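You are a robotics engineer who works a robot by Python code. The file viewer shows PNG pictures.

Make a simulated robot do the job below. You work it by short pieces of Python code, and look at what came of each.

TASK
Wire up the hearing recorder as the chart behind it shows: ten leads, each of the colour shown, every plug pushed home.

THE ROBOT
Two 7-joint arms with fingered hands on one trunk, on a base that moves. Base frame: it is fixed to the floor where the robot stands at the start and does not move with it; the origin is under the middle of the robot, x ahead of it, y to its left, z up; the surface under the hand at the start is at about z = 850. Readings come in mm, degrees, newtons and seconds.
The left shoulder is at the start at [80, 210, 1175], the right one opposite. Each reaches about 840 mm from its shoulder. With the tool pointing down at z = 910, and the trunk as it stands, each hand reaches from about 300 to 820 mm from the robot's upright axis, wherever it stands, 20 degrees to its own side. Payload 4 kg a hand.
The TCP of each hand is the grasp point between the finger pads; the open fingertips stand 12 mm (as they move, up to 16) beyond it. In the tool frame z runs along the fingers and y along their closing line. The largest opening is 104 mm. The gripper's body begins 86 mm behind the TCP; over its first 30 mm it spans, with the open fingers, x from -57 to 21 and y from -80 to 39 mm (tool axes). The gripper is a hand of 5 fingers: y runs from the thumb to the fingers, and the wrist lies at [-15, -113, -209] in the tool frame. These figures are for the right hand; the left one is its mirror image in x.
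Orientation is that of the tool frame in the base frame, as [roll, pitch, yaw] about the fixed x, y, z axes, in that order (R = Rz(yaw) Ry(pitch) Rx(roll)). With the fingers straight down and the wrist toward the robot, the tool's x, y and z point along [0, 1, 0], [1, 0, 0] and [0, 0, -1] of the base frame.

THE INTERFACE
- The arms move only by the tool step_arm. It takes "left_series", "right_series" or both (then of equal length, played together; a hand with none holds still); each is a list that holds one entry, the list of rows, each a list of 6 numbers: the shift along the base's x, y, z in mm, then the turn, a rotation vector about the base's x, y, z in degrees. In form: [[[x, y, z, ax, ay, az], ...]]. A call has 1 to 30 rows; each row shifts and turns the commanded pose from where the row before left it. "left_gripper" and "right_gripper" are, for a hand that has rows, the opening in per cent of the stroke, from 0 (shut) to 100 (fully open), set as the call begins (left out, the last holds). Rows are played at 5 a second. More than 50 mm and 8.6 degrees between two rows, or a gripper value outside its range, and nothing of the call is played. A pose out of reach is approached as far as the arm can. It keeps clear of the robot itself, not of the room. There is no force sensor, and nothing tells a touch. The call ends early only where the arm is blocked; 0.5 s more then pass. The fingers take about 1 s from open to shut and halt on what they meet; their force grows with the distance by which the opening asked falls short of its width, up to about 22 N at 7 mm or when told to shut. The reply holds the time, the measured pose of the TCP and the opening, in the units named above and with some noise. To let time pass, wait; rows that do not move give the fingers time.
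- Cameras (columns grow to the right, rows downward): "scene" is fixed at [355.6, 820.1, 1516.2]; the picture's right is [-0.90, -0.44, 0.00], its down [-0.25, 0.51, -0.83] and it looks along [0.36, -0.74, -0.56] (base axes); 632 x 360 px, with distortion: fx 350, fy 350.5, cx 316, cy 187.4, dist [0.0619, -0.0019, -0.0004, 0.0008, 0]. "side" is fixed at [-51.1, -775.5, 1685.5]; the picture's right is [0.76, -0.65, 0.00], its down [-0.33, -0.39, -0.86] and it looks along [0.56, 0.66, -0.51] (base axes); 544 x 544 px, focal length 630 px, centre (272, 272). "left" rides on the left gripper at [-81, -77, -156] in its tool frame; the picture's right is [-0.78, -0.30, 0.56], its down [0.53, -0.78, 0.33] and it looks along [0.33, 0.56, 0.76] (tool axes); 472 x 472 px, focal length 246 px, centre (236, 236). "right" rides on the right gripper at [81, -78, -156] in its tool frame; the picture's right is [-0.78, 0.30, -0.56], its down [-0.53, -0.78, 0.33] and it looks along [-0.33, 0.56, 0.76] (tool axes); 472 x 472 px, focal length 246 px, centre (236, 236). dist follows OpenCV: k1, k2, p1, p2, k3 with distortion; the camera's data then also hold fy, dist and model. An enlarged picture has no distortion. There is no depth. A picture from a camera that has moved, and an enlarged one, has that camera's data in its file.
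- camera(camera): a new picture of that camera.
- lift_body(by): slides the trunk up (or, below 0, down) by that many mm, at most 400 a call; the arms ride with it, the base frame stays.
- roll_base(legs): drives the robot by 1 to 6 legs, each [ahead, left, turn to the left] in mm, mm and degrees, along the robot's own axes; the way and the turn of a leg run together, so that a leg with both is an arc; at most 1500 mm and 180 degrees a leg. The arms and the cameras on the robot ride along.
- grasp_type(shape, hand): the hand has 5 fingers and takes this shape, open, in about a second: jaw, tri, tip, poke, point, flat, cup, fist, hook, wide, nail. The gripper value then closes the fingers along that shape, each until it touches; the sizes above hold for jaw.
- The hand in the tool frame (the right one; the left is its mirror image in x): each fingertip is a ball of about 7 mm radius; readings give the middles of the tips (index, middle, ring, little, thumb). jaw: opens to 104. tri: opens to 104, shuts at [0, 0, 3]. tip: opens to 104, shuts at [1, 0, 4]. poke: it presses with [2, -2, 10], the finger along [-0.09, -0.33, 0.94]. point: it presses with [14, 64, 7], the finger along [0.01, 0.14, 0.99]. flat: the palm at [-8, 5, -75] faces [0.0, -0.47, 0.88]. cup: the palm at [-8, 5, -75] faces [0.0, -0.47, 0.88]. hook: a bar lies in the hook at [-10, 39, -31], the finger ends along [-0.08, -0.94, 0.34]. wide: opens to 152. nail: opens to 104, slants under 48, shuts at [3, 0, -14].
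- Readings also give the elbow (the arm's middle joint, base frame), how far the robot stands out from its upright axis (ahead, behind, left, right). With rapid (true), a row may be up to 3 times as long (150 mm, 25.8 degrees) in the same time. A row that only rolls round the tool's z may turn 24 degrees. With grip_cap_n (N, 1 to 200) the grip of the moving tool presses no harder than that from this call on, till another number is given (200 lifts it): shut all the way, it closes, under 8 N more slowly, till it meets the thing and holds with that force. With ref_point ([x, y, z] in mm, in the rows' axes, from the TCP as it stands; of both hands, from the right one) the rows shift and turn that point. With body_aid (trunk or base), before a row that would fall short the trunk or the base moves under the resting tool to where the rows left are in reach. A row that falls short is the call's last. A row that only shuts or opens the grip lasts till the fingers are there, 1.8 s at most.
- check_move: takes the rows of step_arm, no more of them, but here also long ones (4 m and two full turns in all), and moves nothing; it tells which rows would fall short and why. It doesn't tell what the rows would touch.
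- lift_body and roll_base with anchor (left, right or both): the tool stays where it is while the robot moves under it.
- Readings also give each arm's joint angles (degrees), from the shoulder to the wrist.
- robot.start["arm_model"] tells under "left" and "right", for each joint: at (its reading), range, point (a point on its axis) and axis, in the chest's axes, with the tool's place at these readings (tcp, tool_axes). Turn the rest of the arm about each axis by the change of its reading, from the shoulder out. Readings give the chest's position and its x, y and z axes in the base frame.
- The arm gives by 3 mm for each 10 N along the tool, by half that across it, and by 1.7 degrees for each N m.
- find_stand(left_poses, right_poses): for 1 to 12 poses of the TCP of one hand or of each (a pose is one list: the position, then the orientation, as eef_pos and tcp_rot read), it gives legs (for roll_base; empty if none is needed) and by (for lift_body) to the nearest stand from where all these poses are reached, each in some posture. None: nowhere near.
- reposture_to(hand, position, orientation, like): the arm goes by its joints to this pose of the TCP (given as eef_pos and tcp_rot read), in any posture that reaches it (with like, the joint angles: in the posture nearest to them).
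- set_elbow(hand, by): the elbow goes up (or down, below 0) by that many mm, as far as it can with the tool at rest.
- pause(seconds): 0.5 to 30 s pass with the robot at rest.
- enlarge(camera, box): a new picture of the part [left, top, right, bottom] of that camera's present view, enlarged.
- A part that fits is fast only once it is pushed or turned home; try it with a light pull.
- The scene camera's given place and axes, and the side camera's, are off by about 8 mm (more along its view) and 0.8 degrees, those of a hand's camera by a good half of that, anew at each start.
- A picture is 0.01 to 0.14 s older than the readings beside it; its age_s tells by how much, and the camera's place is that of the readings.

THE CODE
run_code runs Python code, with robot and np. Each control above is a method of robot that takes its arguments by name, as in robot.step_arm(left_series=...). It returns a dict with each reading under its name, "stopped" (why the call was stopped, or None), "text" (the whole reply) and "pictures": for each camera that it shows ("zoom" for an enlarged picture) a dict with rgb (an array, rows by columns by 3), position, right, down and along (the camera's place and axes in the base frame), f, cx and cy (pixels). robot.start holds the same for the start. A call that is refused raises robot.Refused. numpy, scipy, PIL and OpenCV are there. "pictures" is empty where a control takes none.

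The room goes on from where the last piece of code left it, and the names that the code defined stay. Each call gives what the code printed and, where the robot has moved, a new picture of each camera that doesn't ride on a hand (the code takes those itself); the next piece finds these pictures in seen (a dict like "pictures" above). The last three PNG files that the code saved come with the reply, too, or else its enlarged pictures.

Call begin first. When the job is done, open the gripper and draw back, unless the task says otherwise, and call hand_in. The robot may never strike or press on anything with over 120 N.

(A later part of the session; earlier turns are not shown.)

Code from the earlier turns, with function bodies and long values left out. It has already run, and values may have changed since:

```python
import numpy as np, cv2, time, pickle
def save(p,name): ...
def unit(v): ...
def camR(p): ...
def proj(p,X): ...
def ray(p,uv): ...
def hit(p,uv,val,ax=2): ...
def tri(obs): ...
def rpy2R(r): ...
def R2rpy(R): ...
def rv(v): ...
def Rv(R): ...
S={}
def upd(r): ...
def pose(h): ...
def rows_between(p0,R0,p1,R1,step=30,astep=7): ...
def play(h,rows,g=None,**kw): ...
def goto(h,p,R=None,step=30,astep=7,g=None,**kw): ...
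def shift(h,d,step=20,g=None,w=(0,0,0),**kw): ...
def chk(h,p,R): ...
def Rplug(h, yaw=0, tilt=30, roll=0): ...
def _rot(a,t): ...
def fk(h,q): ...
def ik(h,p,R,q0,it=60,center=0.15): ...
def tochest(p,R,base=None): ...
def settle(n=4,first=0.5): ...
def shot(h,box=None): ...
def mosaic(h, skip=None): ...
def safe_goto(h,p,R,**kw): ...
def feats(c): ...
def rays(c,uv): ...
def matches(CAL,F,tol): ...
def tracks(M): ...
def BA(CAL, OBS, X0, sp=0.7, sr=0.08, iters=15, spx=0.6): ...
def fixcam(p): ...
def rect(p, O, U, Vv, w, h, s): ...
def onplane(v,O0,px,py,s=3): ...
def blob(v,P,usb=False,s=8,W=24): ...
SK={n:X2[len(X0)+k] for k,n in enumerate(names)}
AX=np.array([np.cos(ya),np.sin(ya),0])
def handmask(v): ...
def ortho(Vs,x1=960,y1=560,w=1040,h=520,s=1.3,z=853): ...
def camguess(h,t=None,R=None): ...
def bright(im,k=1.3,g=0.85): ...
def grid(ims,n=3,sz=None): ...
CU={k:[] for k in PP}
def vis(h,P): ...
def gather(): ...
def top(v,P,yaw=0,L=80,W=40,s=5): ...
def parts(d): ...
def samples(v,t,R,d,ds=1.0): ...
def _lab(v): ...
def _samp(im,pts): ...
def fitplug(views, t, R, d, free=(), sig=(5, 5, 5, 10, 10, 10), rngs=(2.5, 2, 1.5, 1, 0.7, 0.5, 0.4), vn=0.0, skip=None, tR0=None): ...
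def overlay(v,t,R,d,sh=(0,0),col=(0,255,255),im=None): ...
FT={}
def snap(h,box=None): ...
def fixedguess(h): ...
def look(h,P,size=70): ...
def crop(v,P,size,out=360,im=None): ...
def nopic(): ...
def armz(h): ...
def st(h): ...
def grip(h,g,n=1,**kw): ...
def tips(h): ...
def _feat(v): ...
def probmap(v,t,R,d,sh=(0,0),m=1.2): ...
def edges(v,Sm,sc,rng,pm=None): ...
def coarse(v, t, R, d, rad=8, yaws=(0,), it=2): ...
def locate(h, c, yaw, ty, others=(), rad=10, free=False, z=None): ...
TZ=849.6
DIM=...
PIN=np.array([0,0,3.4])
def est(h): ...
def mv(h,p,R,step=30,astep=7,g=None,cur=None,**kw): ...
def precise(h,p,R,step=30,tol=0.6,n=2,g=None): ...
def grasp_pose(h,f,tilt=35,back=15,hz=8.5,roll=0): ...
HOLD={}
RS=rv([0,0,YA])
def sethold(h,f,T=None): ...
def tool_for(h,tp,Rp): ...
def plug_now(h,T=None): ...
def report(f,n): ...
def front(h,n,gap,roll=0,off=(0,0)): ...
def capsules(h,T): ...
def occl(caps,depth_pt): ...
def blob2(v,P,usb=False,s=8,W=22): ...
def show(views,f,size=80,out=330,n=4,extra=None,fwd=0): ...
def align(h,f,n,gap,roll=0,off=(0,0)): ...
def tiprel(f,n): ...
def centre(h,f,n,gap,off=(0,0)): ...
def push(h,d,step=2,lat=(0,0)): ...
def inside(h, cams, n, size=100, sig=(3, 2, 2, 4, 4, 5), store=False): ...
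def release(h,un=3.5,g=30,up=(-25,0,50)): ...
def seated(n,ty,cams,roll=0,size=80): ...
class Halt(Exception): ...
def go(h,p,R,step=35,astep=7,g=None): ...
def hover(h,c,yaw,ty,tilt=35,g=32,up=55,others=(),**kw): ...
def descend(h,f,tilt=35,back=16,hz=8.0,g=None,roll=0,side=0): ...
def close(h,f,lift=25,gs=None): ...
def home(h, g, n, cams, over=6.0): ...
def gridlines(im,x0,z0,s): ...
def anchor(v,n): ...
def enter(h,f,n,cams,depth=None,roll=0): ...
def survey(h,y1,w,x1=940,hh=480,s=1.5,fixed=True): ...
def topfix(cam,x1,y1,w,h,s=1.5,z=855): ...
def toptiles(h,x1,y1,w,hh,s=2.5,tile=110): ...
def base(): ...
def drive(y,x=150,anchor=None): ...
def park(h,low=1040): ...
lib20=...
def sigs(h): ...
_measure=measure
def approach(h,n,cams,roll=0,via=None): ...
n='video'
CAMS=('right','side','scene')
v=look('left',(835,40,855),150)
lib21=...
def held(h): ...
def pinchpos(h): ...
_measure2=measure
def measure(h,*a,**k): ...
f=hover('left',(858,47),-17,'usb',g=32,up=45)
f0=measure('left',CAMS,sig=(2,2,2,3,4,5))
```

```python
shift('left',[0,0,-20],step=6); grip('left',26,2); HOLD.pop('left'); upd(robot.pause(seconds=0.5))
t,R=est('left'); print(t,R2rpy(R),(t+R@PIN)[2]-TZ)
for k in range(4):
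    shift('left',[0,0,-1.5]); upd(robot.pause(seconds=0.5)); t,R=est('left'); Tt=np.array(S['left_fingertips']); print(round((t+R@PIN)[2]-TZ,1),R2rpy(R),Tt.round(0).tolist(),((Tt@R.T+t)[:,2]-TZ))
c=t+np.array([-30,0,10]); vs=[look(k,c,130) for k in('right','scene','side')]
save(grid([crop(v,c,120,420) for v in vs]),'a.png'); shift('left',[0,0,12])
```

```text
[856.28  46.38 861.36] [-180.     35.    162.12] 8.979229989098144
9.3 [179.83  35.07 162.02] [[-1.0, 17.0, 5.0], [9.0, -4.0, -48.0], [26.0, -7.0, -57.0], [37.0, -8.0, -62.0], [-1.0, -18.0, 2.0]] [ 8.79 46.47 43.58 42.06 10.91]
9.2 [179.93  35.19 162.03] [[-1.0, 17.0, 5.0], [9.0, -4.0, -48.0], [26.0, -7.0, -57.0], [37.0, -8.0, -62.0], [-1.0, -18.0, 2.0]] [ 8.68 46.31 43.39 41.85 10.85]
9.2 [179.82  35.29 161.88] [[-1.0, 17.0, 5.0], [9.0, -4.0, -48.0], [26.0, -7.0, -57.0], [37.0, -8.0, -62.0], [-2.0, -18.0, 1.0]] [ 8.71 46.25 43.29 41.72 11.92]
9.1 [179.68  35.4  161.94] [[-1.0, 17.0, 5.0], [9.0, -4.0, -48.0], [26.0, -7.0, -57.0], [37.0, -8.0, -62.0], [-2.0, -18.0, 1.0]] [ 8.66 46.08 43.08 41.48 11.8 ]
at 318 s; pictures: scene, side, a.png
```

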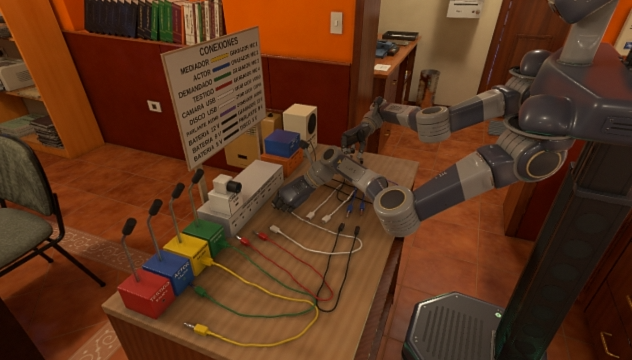

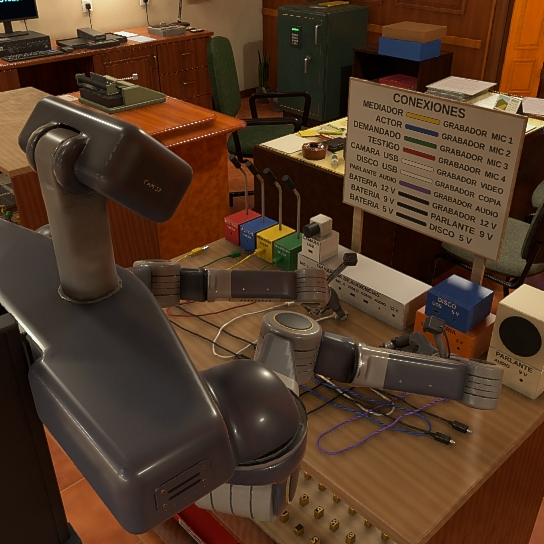

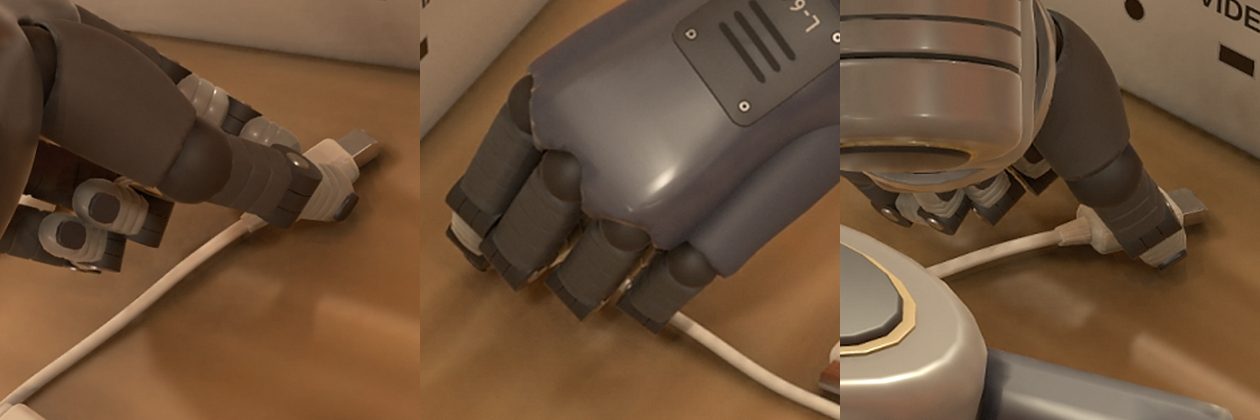

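```python
shift('left',[0,0,25],g=32)
fa=hover('left',(826,202),-12,'jack',g=32,up=55)
f=hover('left',(858,46),-17,'usb',g=30,up=45)
descend('left',f,hz=8.3,back=15); print(tips('left'))
grip('left',20); grip('left',5,4,grip_cap_n=6); sethold('left',f,est('left')); shift('left',[0,0,22],step=5); upd(robot.pause(seconds=0.5)); print(S['left_gripper_width'],tips('left'))
f0=measure('left',('right',),sig=(2,2,2,3,4,5))
tp=fa['t']+[0,0,7.4+5+6]; p,R=tool_for('left',tp,fa['R']); go('left',p,R,step=10,astep=3); upd(robot.pause(seconds=0.5))
f0=measure('left',('right','side'),sig=(2,2,2,3,4,5)); print(f0['t']-fa['t'],R2rpy(f0['R']),R2rpy(fa['R'])); save(show(f0['views'],f0,60,330),'a.png')
```

```text
plug [822.62 202.11 857.05] rpy [ -0.32   0.09 -12.03] inl [0.73]
plug [858.37  45.34 854.7 ] rpy [  0.08   0.15 -18.81] inl [0.76]
down err [-0.27 -0.22 -1.75]
(array([ 0.1, 21.6,  4. ]), array([  0.4, -23.2,   3.5]))
17.8 (array([-0.4, 12.8,  3.6]), array([ -0.6, -16.5,   3.4]))
moved in hand [ 0.2  -0.25  0.59] [1.5  0.52 0.03] inl [0.42, 0.34] sd [0.23 0.39 0.42 1.14 1.18 0.65] anch []
  pinch in plug [-15.86   0.49   4.31]
moved in hand [ 0.28  0.74 -1.05] [ 1.01 -1.38  1.26] inl [0.4, 0.4, 0.29] sd [0.21 0.34 0.3  0.85 0.5  0.62] anch []
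  pinch in plug [-16.     0.2    5.75]
[ 0.77 -0.54 17.92] [  0.62  -1.   -10.75] [ -0.32   0.09 -12.03]
at 336 s; pictures: scene, side, a.png
```

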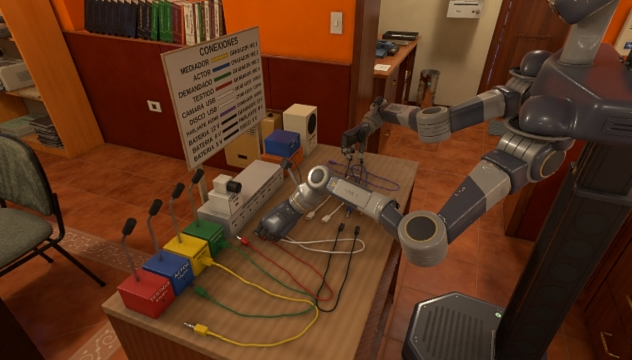

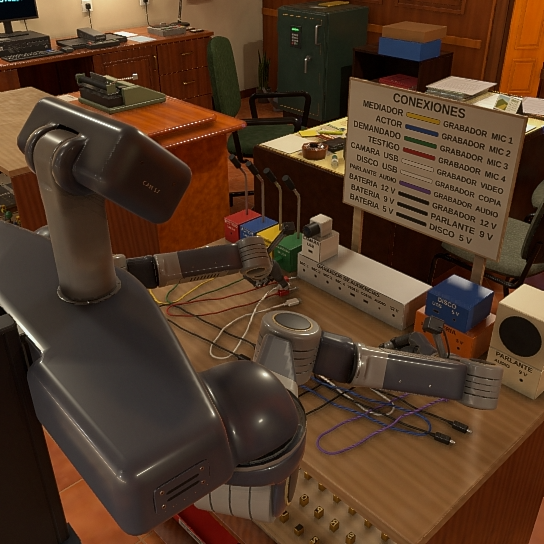

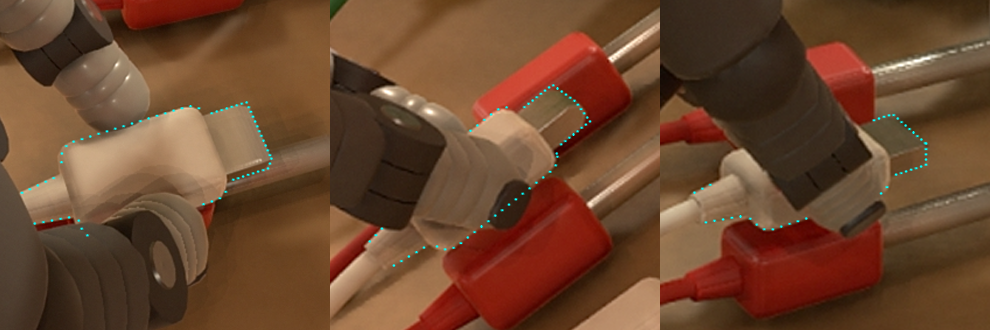

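```python
shift('left',[-0.8,0.5,-6],step=2); grip('left',5,3,grip_cap_n=1.5); shift('left',[0,0,-5.5],step=1); upd(robot.pause(seconds=0.5)); print(S['left_gripper_width'],tips('left'))
t,Rt=est('left'); sethold('left',dict(t=fa['t']+[0,0,12.4],R=fa['R'],d=DIM['usb']),(t,Rt)); print(pinchpos('left'))
f0=measure('left',('right','side'),sig=(2,2,2,3,4,5)); print(f0['t']-fa['t'],R2rpy(f0['R'])); save(show(f0['views'],f0,60,330),'a.png')
```

```text
16.3 (array([-0.4, 14.1,  3.3]), array([ -0.8, -15.8,   3.2]))
[-17.05   0.07  -0.92]
moved in hand [-0.49  0.6   0.19] [0.69 0.19 2.71] inl [0.58, 0.28, 0.14] sd [0.22 0.34 0.31 1.13 0.79 0.5 ] anch []
  pinch in plug [-16.56   0.24  -1.16]
[-0.35  0.69 12.59] [ 0.39  0.28 -9.33]
at 340 s; pictures: scene, side, a.png
```

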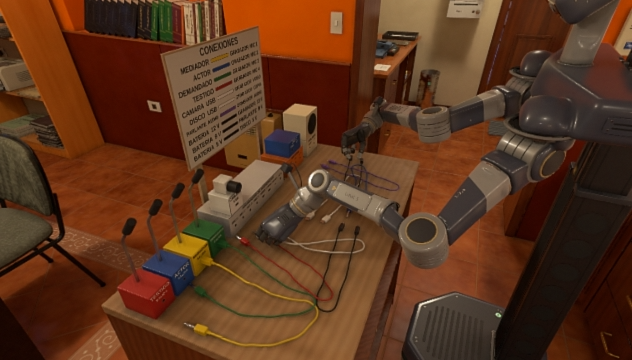

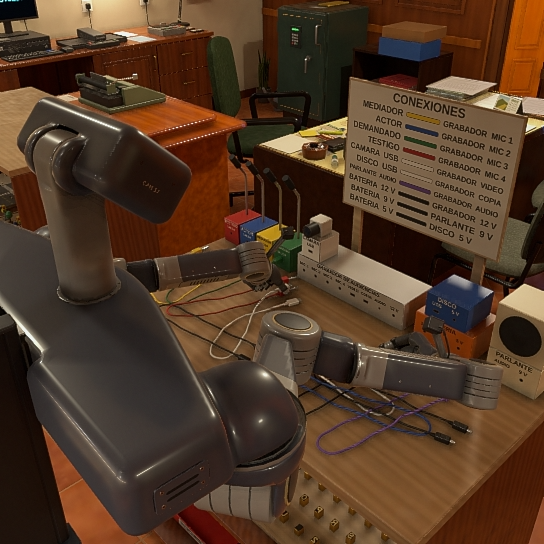

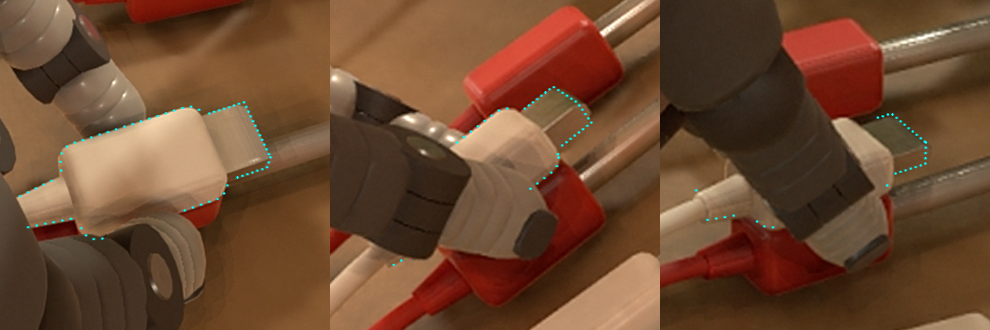

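```python
shift('left',[0,0,0.8]); grip('left',5,4,grip_cap_n=200); shift('left',[0,0,22],step=6); upd(robot.pause(seconds=0.5)); print(S['left_gripper_width'],tips('left'))
f0=measure('left',('right','side'),sig=(2,2,2,3,4,5)); print(R2rpy(f0['R']))
go('left',[830,80,900],Rplug('left',0,35),step=15,astep=5); held('left')
n='video'; f=approach('left',n,CAMS); save(show(f['views'],f,50,320,extra=SK[n],fwd=12),'a.png')
```

```text
13.1 (array([-0.3, 11.5,  3.6]), array([ -0.7, -14.7,   3. ]))
moved in hand [-0.12 -0.28 -0.78] [ 2.07 -1.92 -1.86] inl [0.48, 0.19, 0.2] sd [0.26 0.34 0.31 1.88 0.68 0.49] anch []
  pinch in plug [-16.46  -0.01   0.16]
[  2.56  -1.55 -11.24]
moved in hand [0.75 0.2  0.06] [-0.03  0.58  0.13] inl [0.47] sd [0.3  0.33 0.48 0.7  2.6  1.03] anch []
  pinch in plug [-17.2   -0.18  -0.08]
moved in hand [-0.11  0.26 -0.65] [-0.02 -0.25 -0.38] inl [0.29, 0.09, 0.06, 0.08] sd [0.2  0.15 0.22 0.96 0.61 0.46] anch [[-0.4, 0.2], [-1.1, -0.6], None, None]
  tip rel [-9.32  1.03  0.6 ] face rel [-17.42   1.09   0.57] rpy rel [-0.12 -0.22 -0.46]
  pinch in plug [-17.09  -0.55   0.65]
moved in hand [-0.73 -0.27  0.57] [-0.02  0.85  0.45] inl [0.38, 0.09, 0.07, 0.15] sd [0.16 0.16 0.2  0.95 0.56 0.4 ] anch [[-0.4, -0.2], [-1.0, -0.5], None, None]
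  tip rel [-6.6   0.34  0.04] face rel [-14.7    0.27   0.14] rpy rel [-0.26  0.7   0.5 ]
  pinch in plug [-16.35  -0.15  -0.16]
left [880.8  54.2 883.6] q [15, 70, -74, 46, 19, -82, 139] elbow [496, 110, 1067] armz 206 w 13.1
at 351 s; pictures: scene, side, a.png
```

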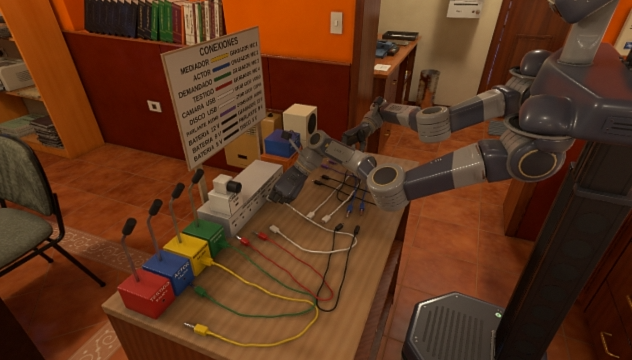

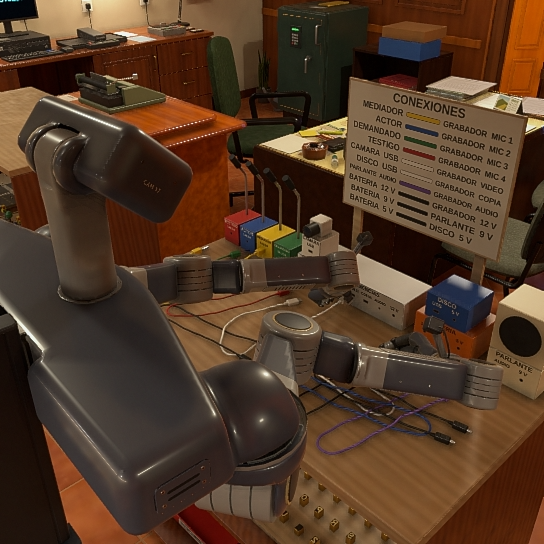

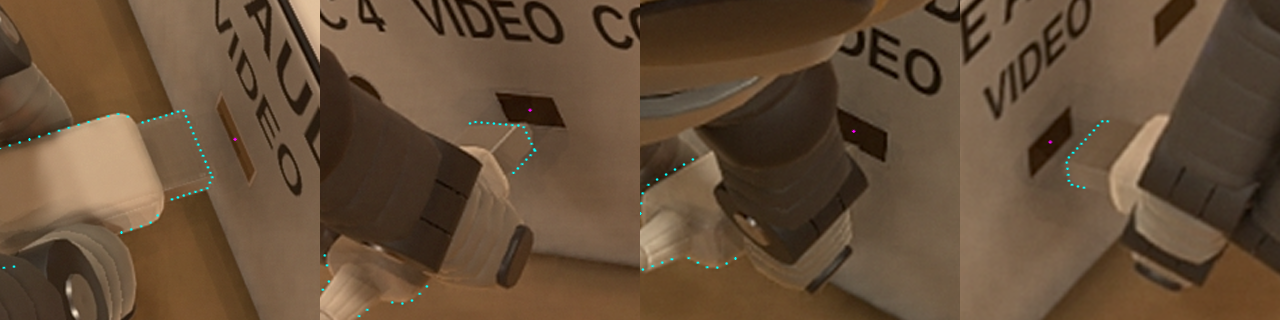

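```python
def held(h):
    if S[h+'_gripper_width']<HOLD[h]['d']['W']-6.5: raise Halt('lost the plug, width %.1f'%S[h+'_gripper_width'])
g=enter('left',f,n,('right',),depth=4.5); a=show(g['views'][:2],g,50,300,fwd=0); save(a,'a.png')
```

```text
moved in hand [-1.77 -0.84  0.03] [ 0.03 -0.72 -4.57] inl [0.33, 0.04] w 11.8 hand says face [-4.84  1.52  0.06]
  tip rel [1.48 0.1  0.11] face rel [-6.6   0.66  0.11] rpy rel [ 0.02 -0.01 -3.97]
at 354 s; pictures: scene, side, a.png
```

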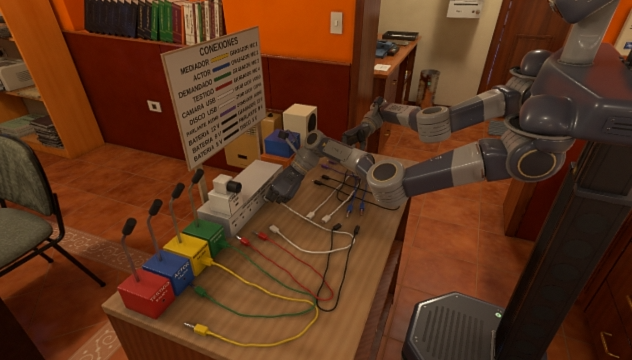

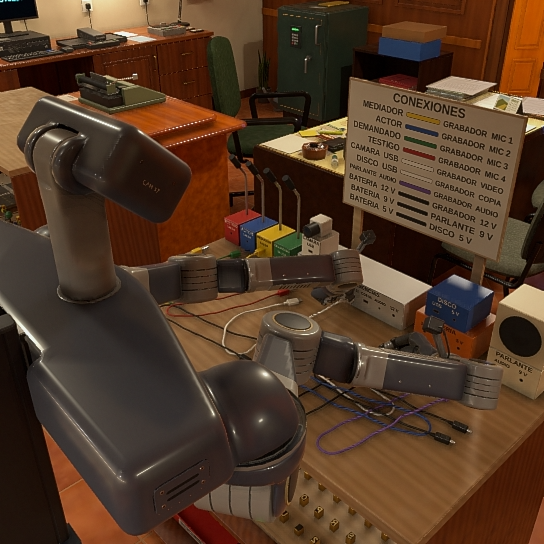

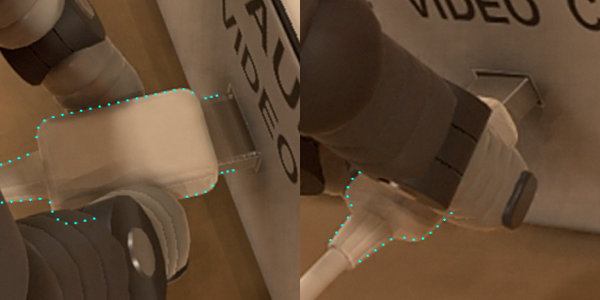

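```python
push('left',0.3,lat=(-1.5,0)); g=inside('left',('right',),n); a=show(g['views'][:2],g,50,300)
push('left',4,step=1.5); g=inside('left',('right',),n); save(np.hstack([a,show(g['views'][:2],g,50,300)]),'a.png')
```

```text
moved in hand [-1.29 -0.39  0.73] [-0.04  0.21 -4.9 ] inl [0.34, 0.04] w 12.3 hand says face [-5.31  1.01 -0.48]
  tip rel [1.5  0.02 0.13] face rel [-6.58  0.6   0.27] rpy rel [-0.16  0.98 -4.12]
moved in hand [-2.2  -0.21  0.78] [ 0.12  0.12 -3.23] inl [0.32, 0.05] w 11.7 hand says face [-4.07  0.7  -1.83]
  tip rel [ 1.83  0.11 -1.17] face rel [-6.26  0.45 -1.02] rpy rel [ 0.15  1.09 -2.42]
at 356 s; pictures: scene, side, a.png
```

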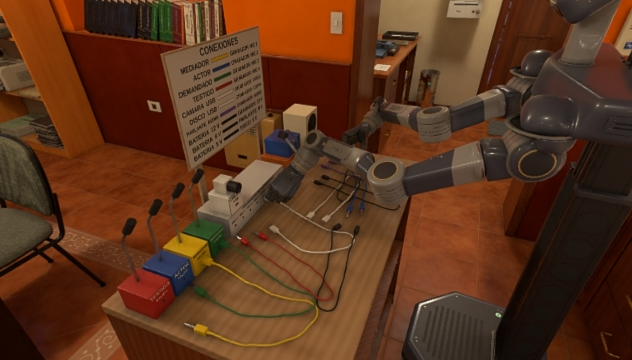

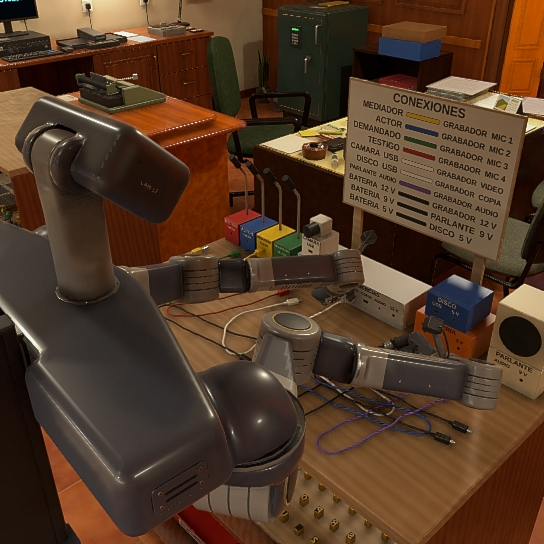

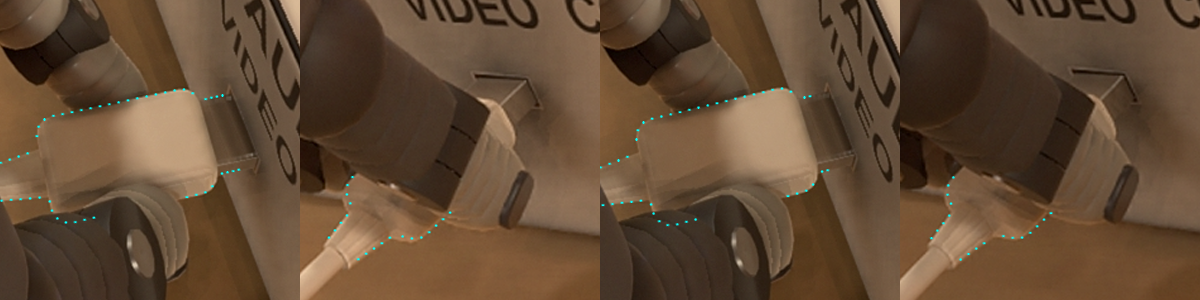

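```python
vz=[look(k,SK[n]-AX*5,35) for k in('left','right','scene')]
push('left',-22,step=3); f=measure('left',('right','scene'),n,sig=(2,2,2,8,4,5))
vy=[look(k,f['t'],35) for k in('left','right','scene')]
save(np.vstack([grid([crop(v,SK[n]-AX*4,30,380) for v in vz]),grid([crop(v,f['t']+AX*3,34,380) for v in vy])]),'a.png'); save(show(f['views'],f,50,330,extra=SK[n],fwd=6),'b.png'); print(tips('left'))
```

```text
moved in hand [1.4  1.17 2.03] [-7.46 -2.25  5.77] inl [0.49, 0.11, 0.13] sd [0.15 0.13 0.17 2.08 0.63 0.46] anch [[-0.4, 0.4], [-0.5, 0.9], None]
  tip rel [-11.61   1.16   1.55] face rel [-19.66   0.26   1.38] rpy rel [-7.77 -1.17  6.44]
  pinch in plug [-17.86   0.71  -1.53]
(array([-0.7, 12.6,  3.5]), array([ -4.8, -15.1,   2.7]))
at 358 s; pictures: scene, side, a.png, b.png
```

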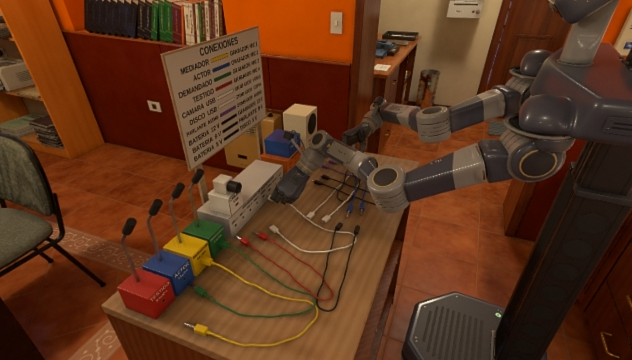

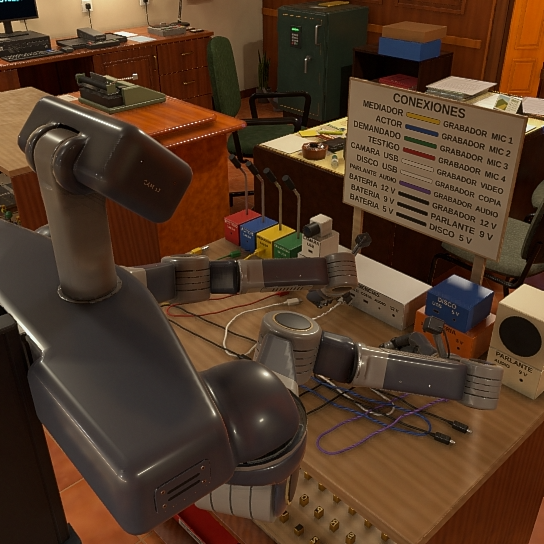

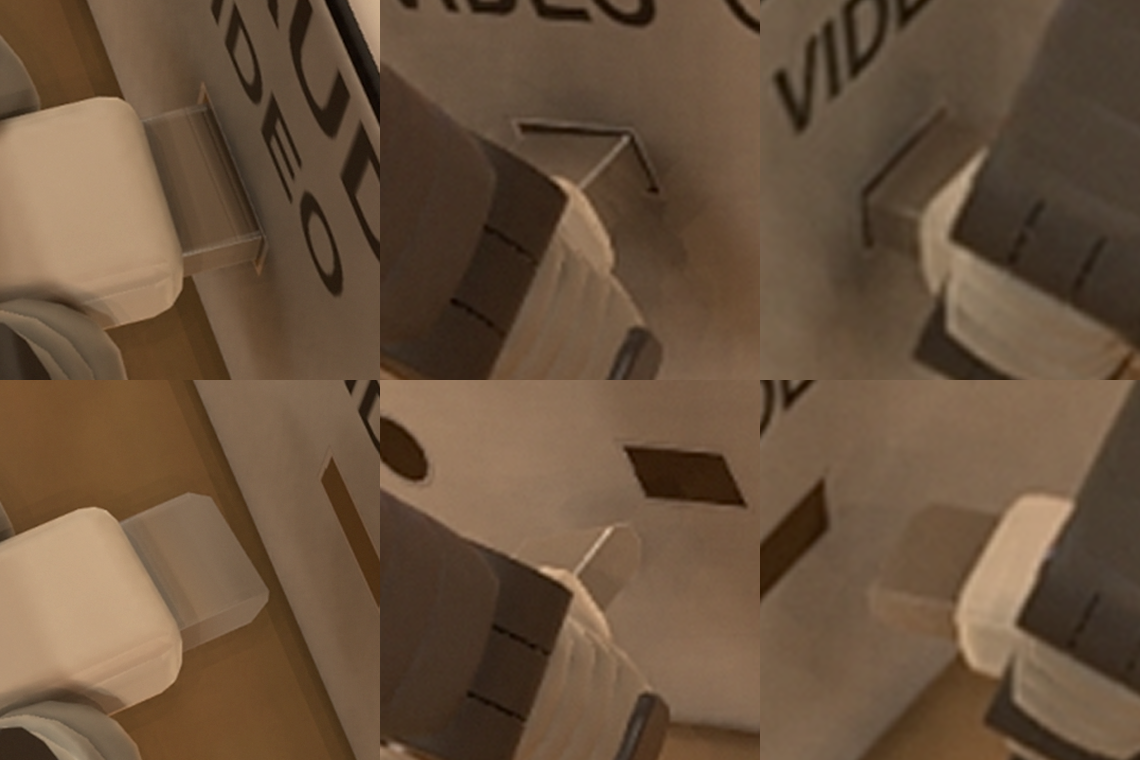

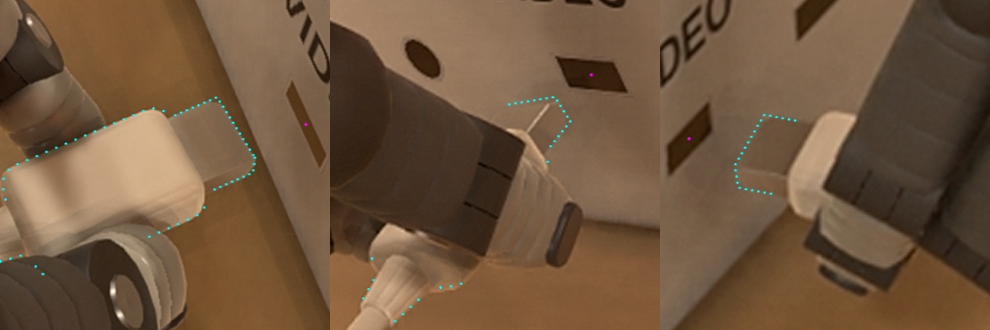

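```python
def stretch(im):
    lo,hi=np.percentile(im,[1,99]); return np.clip((im-lo)/(hi-lo)*255,0,255).astype(np.uint8)
tp=f['t']+f['R'][:,0]*4
ims=[stretch(crop(v,tp,22,300,im=v['rgb'])) for v in vy]
g_=FT['W1b']; ims+=[stretch(crop(v,g_['t']+g_['R'][:,0]*4,22,300,im=v['rgb'])) for v in CU['W1b'][1:3]]
g_=FT['W2a']; ims+=[stretch(crop(v,g_['t']+g_['R'][:,0]*4,22,300,im=v['rgb'])) for v in CU['W2a'][1:4]]
save(grid(ims,4),'a.png')
```

```text
at 358 s; pictures: a.png
```

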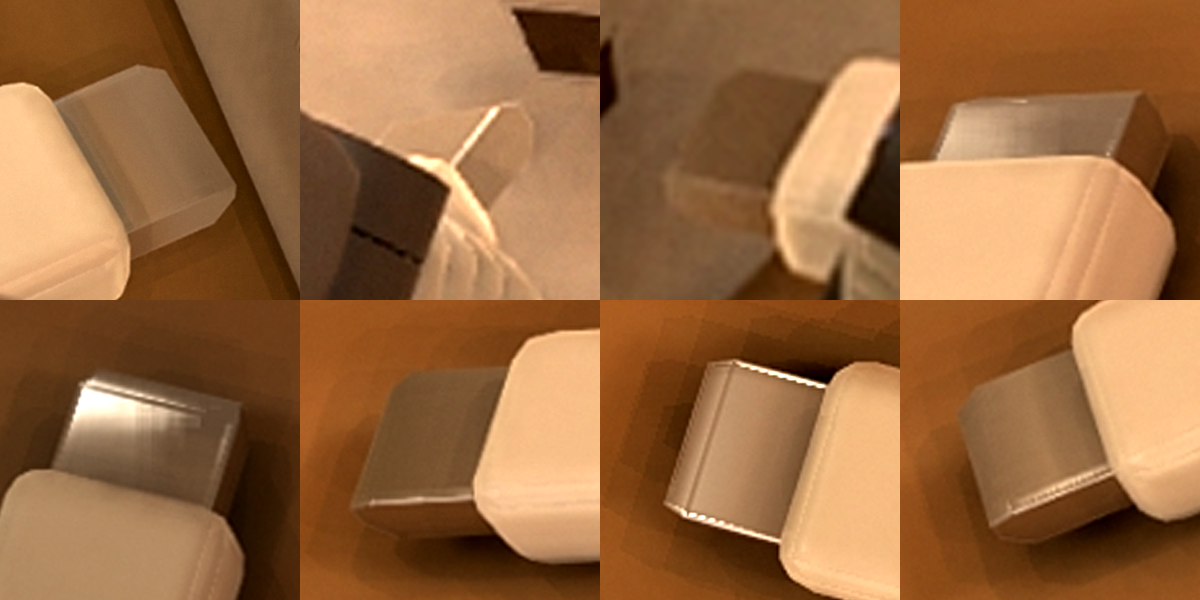

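```python
lib22 = r'''
_parts=parts
def parts(d):
    P=_parts(d)
    if 'Hp' in d:
        P[1]=np.array([[x,y*(d['D']/2-c),z*(d['Hp']/2-c)] for x,c in((0,0),(d['Lp']-d['ch'],0),(d['Lp'],d['cw'])) for y in(-1,1) for z in(-1,1)])
    return P
'''
open('lib22.py','w').write(lib22); exec(lib22)
DIM['usb'].update(Lp=9.,ch=1.5,cw=1.0)
for k in('W2a','W1b'):
    g_=FT[k]; g_=fitplug(CU[k],g_['t'],g_['R'],DIM['usb'],free=('Lp','D','Hp','ch','cw'),sig=(5,5,2,1,1,10),rngs=(1,.7,.5,.4,.3),vn=0.3); print({a:round(float(b),2) for a,b in g_['d'].items()},g_['inl'])
HOLD['left']['d']=DIM['usb']
f=measure('left',CAMS,n,sig=(2,2,2,8,4,5)); align('left',f,n,7); f=measure('left',CAMS,n,sig=(2,2,2,8,4,5),size=70); print(tips('left'))
save(show(f['views'],f,50,330,extra=SK[n],fwd=4),'b.png')
```

```text
{'L': 27.9, 'W': 16.9, 'H': 10.0, 'r': 3.05, 'Lp': 8.93, 'D': 11.83, 'Hp': 4.73, 'b1': 3.95, 'b2': 2.75, 'ch': 1.66, 'cw': 1.26} [0.85, 0.85, 0.9, 0.88]
{'L': 27.9, 'W': 16.9, 'H': 10.0, 'r': 3.05, 'Lp': 8.89, 'D': 11.9, 'Hp': 4.36, 'b1': 3.95, 'b2': 2.75, 'ch': 1.63, 'cw': 1.08} [0.75, 0.85, 0.8, 0.86]
moved in hand [-0.57  0.08 -0.14] [-0.81 -0.79 -0.29] inl [0.51, 0.1, 0.14, 0.14] sd [0.14 0.13 0.15 1.68 0.57 0.44] anch [[-0.4, 0.4], [-0.5, 0.9], None, None]
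  tip rel [-11.29   1.23   1.53] face rel [-20.23   0.25   1.22] rpy rel [-8.57 -1.99  6.26]
  pinch in plug [-17.31   0.56  -1.14]
moved in hand [-1.07 -1.46 -0.04] [ 2.04  0.8  -5.34] inl [0.55, 0.1, 0.03, 0.0] sd [0.21 0.22 0.3  2.97 0.74 0.54] anch [None, [-0.5, 0.9], None, None]
  tip rel [-9.24 -1.99  0.51] face rel [-18.2   -1.16   0.69] rpy rel [ 2.25  1.17 -5.31]
  pinch in plug [-16.34   0.46  -1.37]
(array([-0.7, 12.6,  3.5]), array([ -2.6, -15.2,   3.3]))
at 360 s; pictures: scene, side, b.png
```

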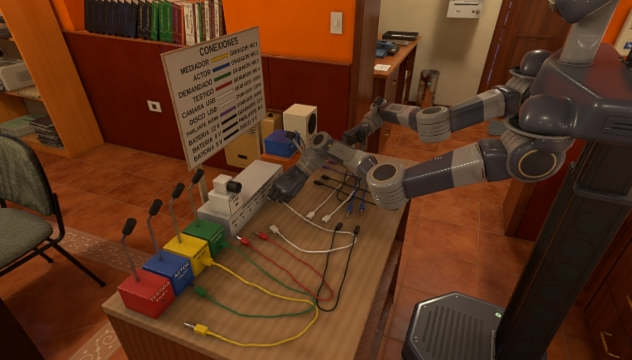

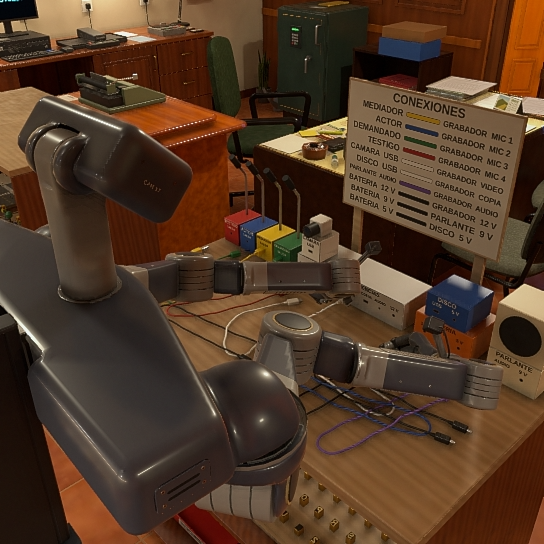

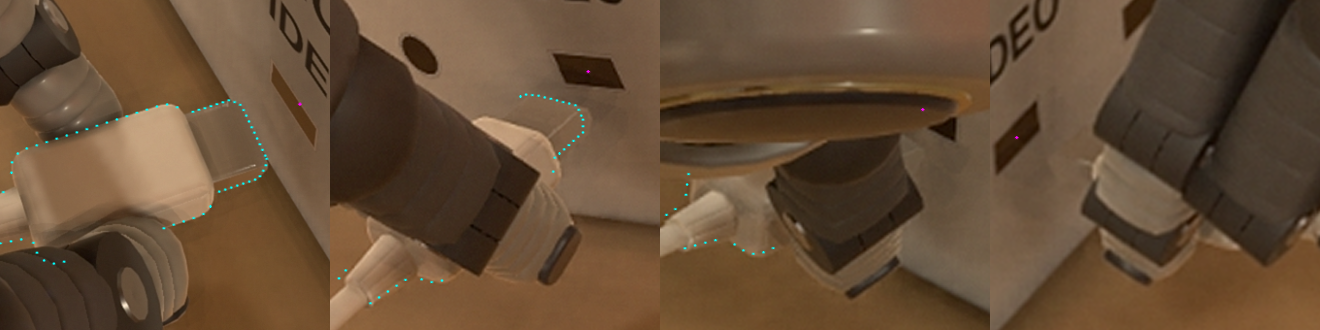

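```python
DIM['usb'].update(Lp=8.9,ch=1.6,cw=1.15,D=11.87,Hp=4.55)
f=measure('left',('right','side'),n,sig=(2,2,2,4,4,5)); align('left',f,n,5); f=measure('left',CAMS,n,sig=(2,2,2,4,4,5)); print(tips('left'),R2rpy(HOLD['left']['R'].T@Rplug('left',0,35).T))
save(show(f['views'],f,50,330,extra=SK[n],fwd=4),'b.png')
```

```text
moved in hand [-0.12 -0.1   0.13] [0.76 0.06 0.03] inl [0.58, 0.11, 0.04] sd [0.21 0.23 0.32 2.49 0.77 0.5 ] anch [None, [-0.5, 0.9], None]
  tip rel [-9.36 -2.08  0.63] face rel [-18.32  -1.25   0.83] rpy rel [ 3.01  1.23 -5.27]
  pinch in plug [-16.22   0.54  -1.53]
  no anchor left [11.9 11. ]
moved in hand [ 0.1   0.33 -0.89] [-0.19 -0.47 -0.8 ] inl [0.41, 0.07, 0.05, 0.11] sd [0.15 0.15 0.18 2.47 0.74 0.52] anch [None, [-0.5, 1.0], None, None]
  tip rel [-4.33  0.06 -0.44] face rel [-13.33   0.23  -0.5 ] rpy rel [-0.15 -0.33 -1.04]
  pinch in plug [-16.33  -0.01  -0.5 ]
(array([-0.7, 12.6,  3.5]), array([ -2.6, -15.2,   3.3])) [ 0.96  2.92 -0.38]
at 362 s; pictures: scene, side, b.png
```

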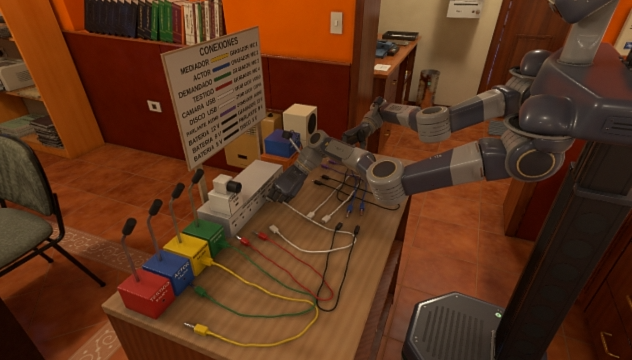

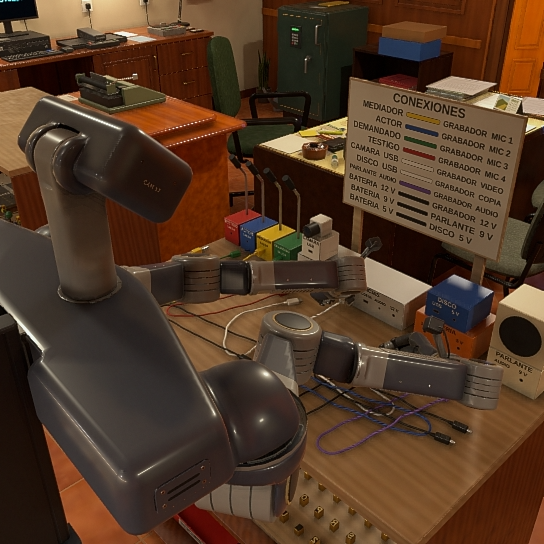

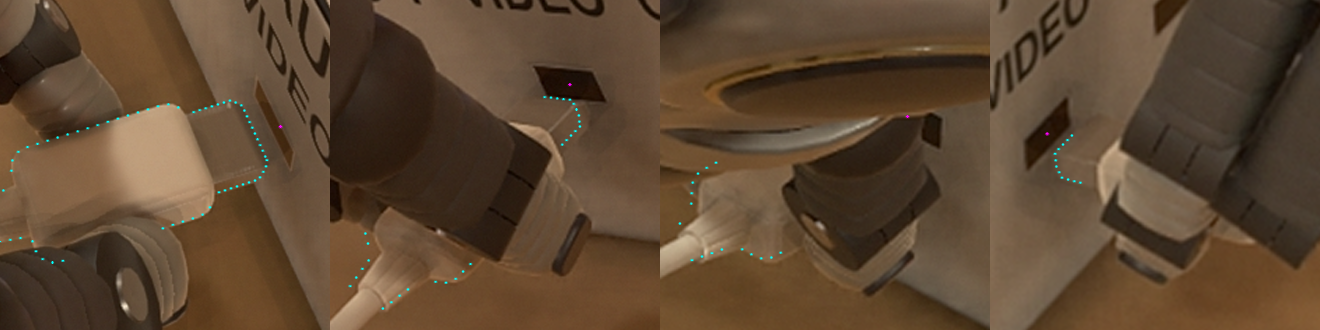

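```python
def closeups(cams,P,size=30,out=330): return grid([stretch(crop(v,P,size,out,im=v['rgb'])) for v in [look(k,P,size+5) for k in cams]],4)
g=enter('left',f,n,('right',),depth=4.0); print(tips('left')); save(closeups(('left','right','scene'),SK[n]-AX*3),'a.png')
```

```text
moved in hand [-1.03 -0.04  0.07] [ 0.49 -2.51 -0.63] inl [0.28, 0.11] w 11.8 hand says face [-6.6   0.66 -0.63]
  tip rel [ 1.35  0.39 -0.13] face rel [-7.64  0.64 -0.57] rpy rel [ 0.44 -2.78 -1.61]
(array([-1.5, 12. ,  3. ]), array([ -0.3, -13.9,   3.8]))
at 364 s; pictures: scene, side, a.png
```

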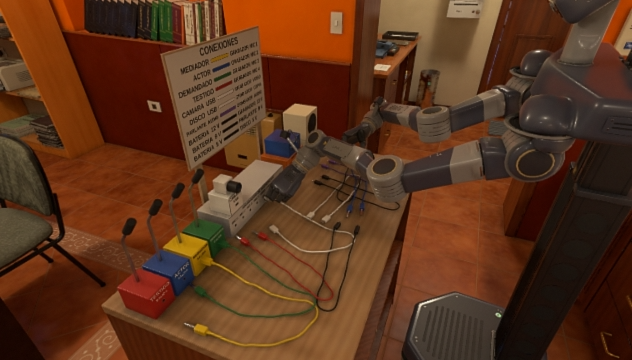

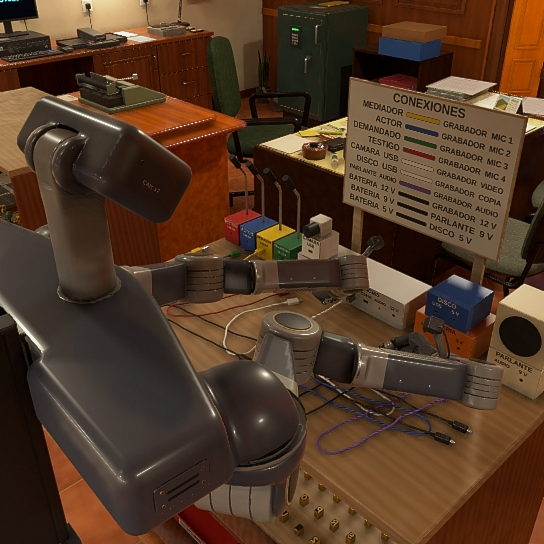

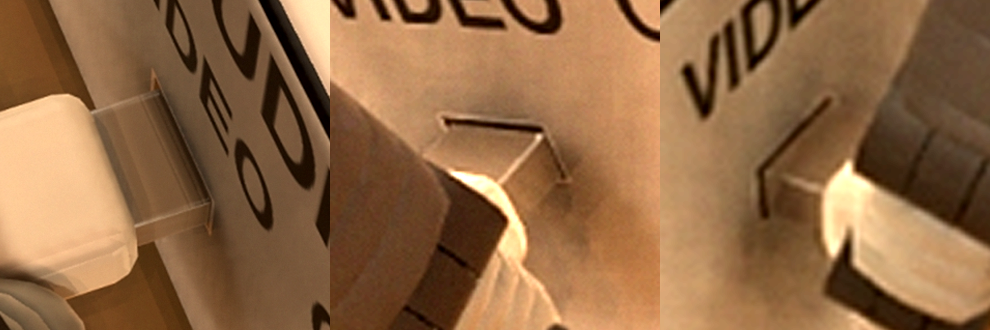

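```python
lib23 = r'''
def rock(h,n,adv,roll=3,yaw=0,pitch=0,dy=0,dz=0,k=2):
    # advance while rocking about the socket's mouth
    t,R=pose(h); ref=[float(a) for a in SK[n]-t]
    seq=[1,0,-1,0]*k; rows=[]; prev=0
    for s in seq:
        d=s-prev; prev=s; rows.append([float(a) for a in np.r_[RS@np.array([adv/len(seq),d*dy,d*dz]),RS@np.array([d*roll,d*pitch,d*yaw])]]); rows.append([0]*6)
    r=upd(robot.step_arm(**{h+'_series':[rows]},ref_point=ref)); upd(robot.pause(seconds=0.5)); return r
'''
open('lib23.py','w').write(lib23); exec(lib23)
push('left',1,lat=(0.2,0.8)); g=inside('left',('right',),n)
rock('left',n,1.5,roll=3,k=1); g=inside('left',('right',),n); print(tips('left')); save(closeups(('left','right','scene'),SK[n]-AX*3),'a.png')
```

```text
moved in hand [-1.39 -0.42 -0.16] [ 0.75 -1.1  -4.13] inl [0.3, 0.09] w 11.9 hand says face [-5.71  1.85 -0.25]
  tip rel [ 1.86  0.66 -0.19] face rel [-7.1   1.46 -0.41] rpy rel [ 0.65 -1.4  -5.14]
moved in hand [-1.19  0.1   0.7 ] [ 0.48 -0.61  0.7 ] inl [0.3, 0.03] w 11.7 hand says face [-5.11  0.18 -0.09]
  tip rel [2.7  0.31 0.76] face rel [-6.3   0.29  0.6 ] rpy rel [ 0.2  -1.03  0.09]
(array([-1.5, 12.2,  4.2]), array([ -2.2, -14.4,   3.3]))
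at 368 s; pictures: scene, side, a.png
```

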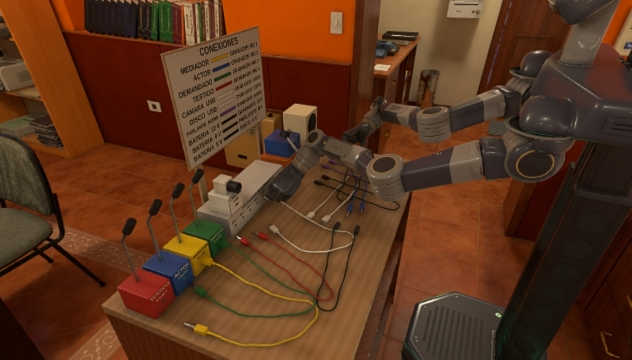

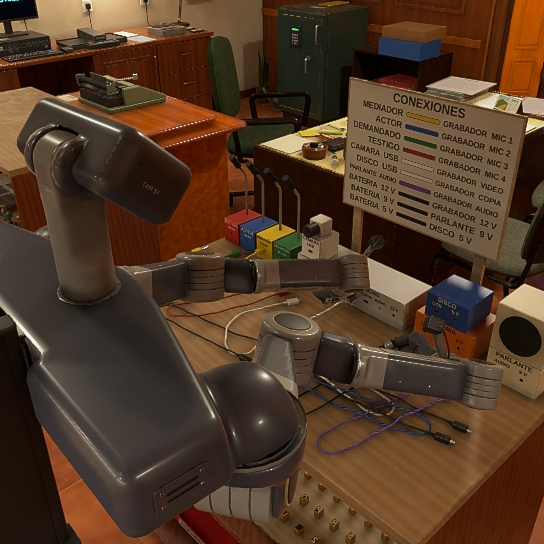

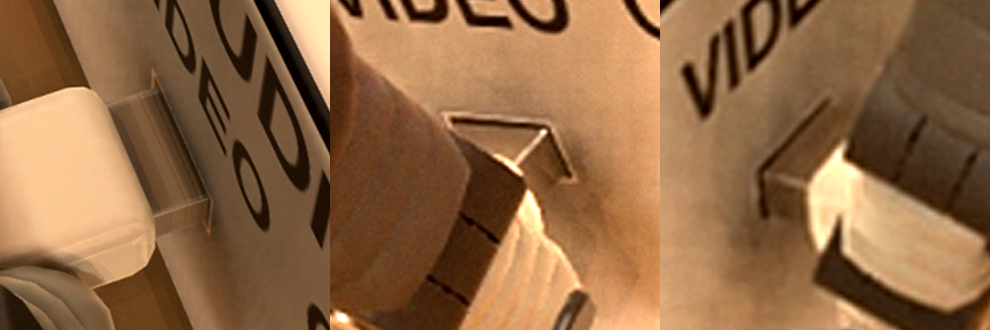

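```python
rock('left',n,4,roll=2,k=1); g=inside('left',('right',),n); print(tips('left')); save(closeups(('left','right','scene'),SK[n]-AX*3),'a.png')
```

```text
moved in hand [-2.42 -0.25 -0.14] [ 0.3  -0.39 -2.17] inl [0.19, 0.08] w 11.7 hand says face [-2.28  0.76 -0.19]
  tip rel [ 4.28  0.1  -0.23] face rel [-4.71  0.53 -0.34] rpy rel [-0.08 -0.73 -2.72]
(array([-1.5, 12.2,  4.2]), array([  0.5, -14.6,   2.7]))
at 370 s; pictures: scene, side, a.png
```

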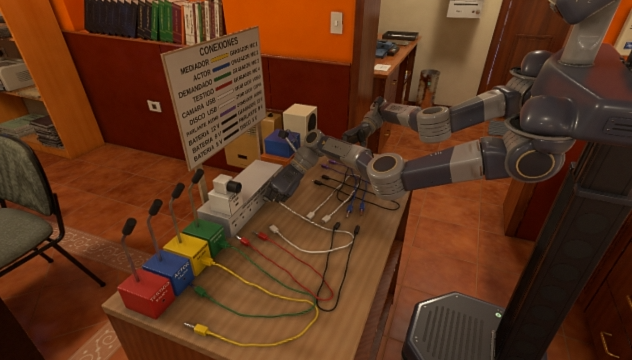

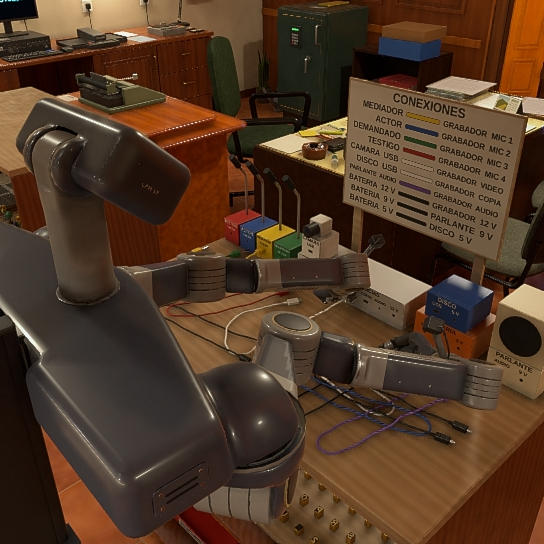

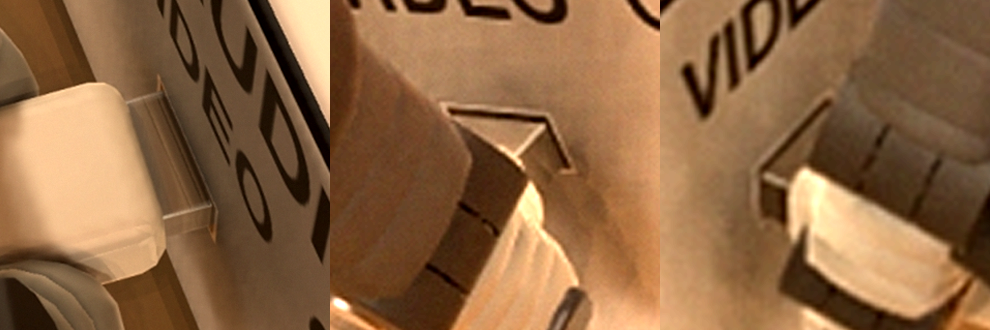

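```python
rock('left',n,3.5,roll=1,k=1); g=inside('left',('right',),n); print(tips('left'))
rock('left',n,3,roll=1,k=1); g=inside('left',('right',),n); print(tips('left')); save(closeups(('left','right','scene'),SK[n]-AX*8,45),'a.png')
```

```text
moved in hand [-1.9   0.43  0.15] [ 0.14 -1.19  0.56] inl [0.17, 0.09] w 11.7 hand says face [ 1.55 -0.13  0.03]
  tip rel [8.65 0.31 0.41] face rel [-0.35  0.32  0.16] rpy rel [-0.13 -1.59 -0.09]
(array([-1.5, 12.2,  4.2]), array([ -1.7, -13.4,   1.9]))
moved in hand [-3.37  0.31  0.3 ] [ 0.7  -0.23  0.67] inl [0.17, 0.05] w 11.8 hand says face [ 2.82 -0.68 -0.01]
  tip rel [ 8.46 -0.33  0.35] face rel [-0.54 -0.33  0.27] rpy rel [ 0.46 -0.52  0.  ]
(array([-1.5, 12.2,  4.2]), array([  0.4, -13.8,   3.2]))
at 375 s; pictures: scene, side, a.png
```

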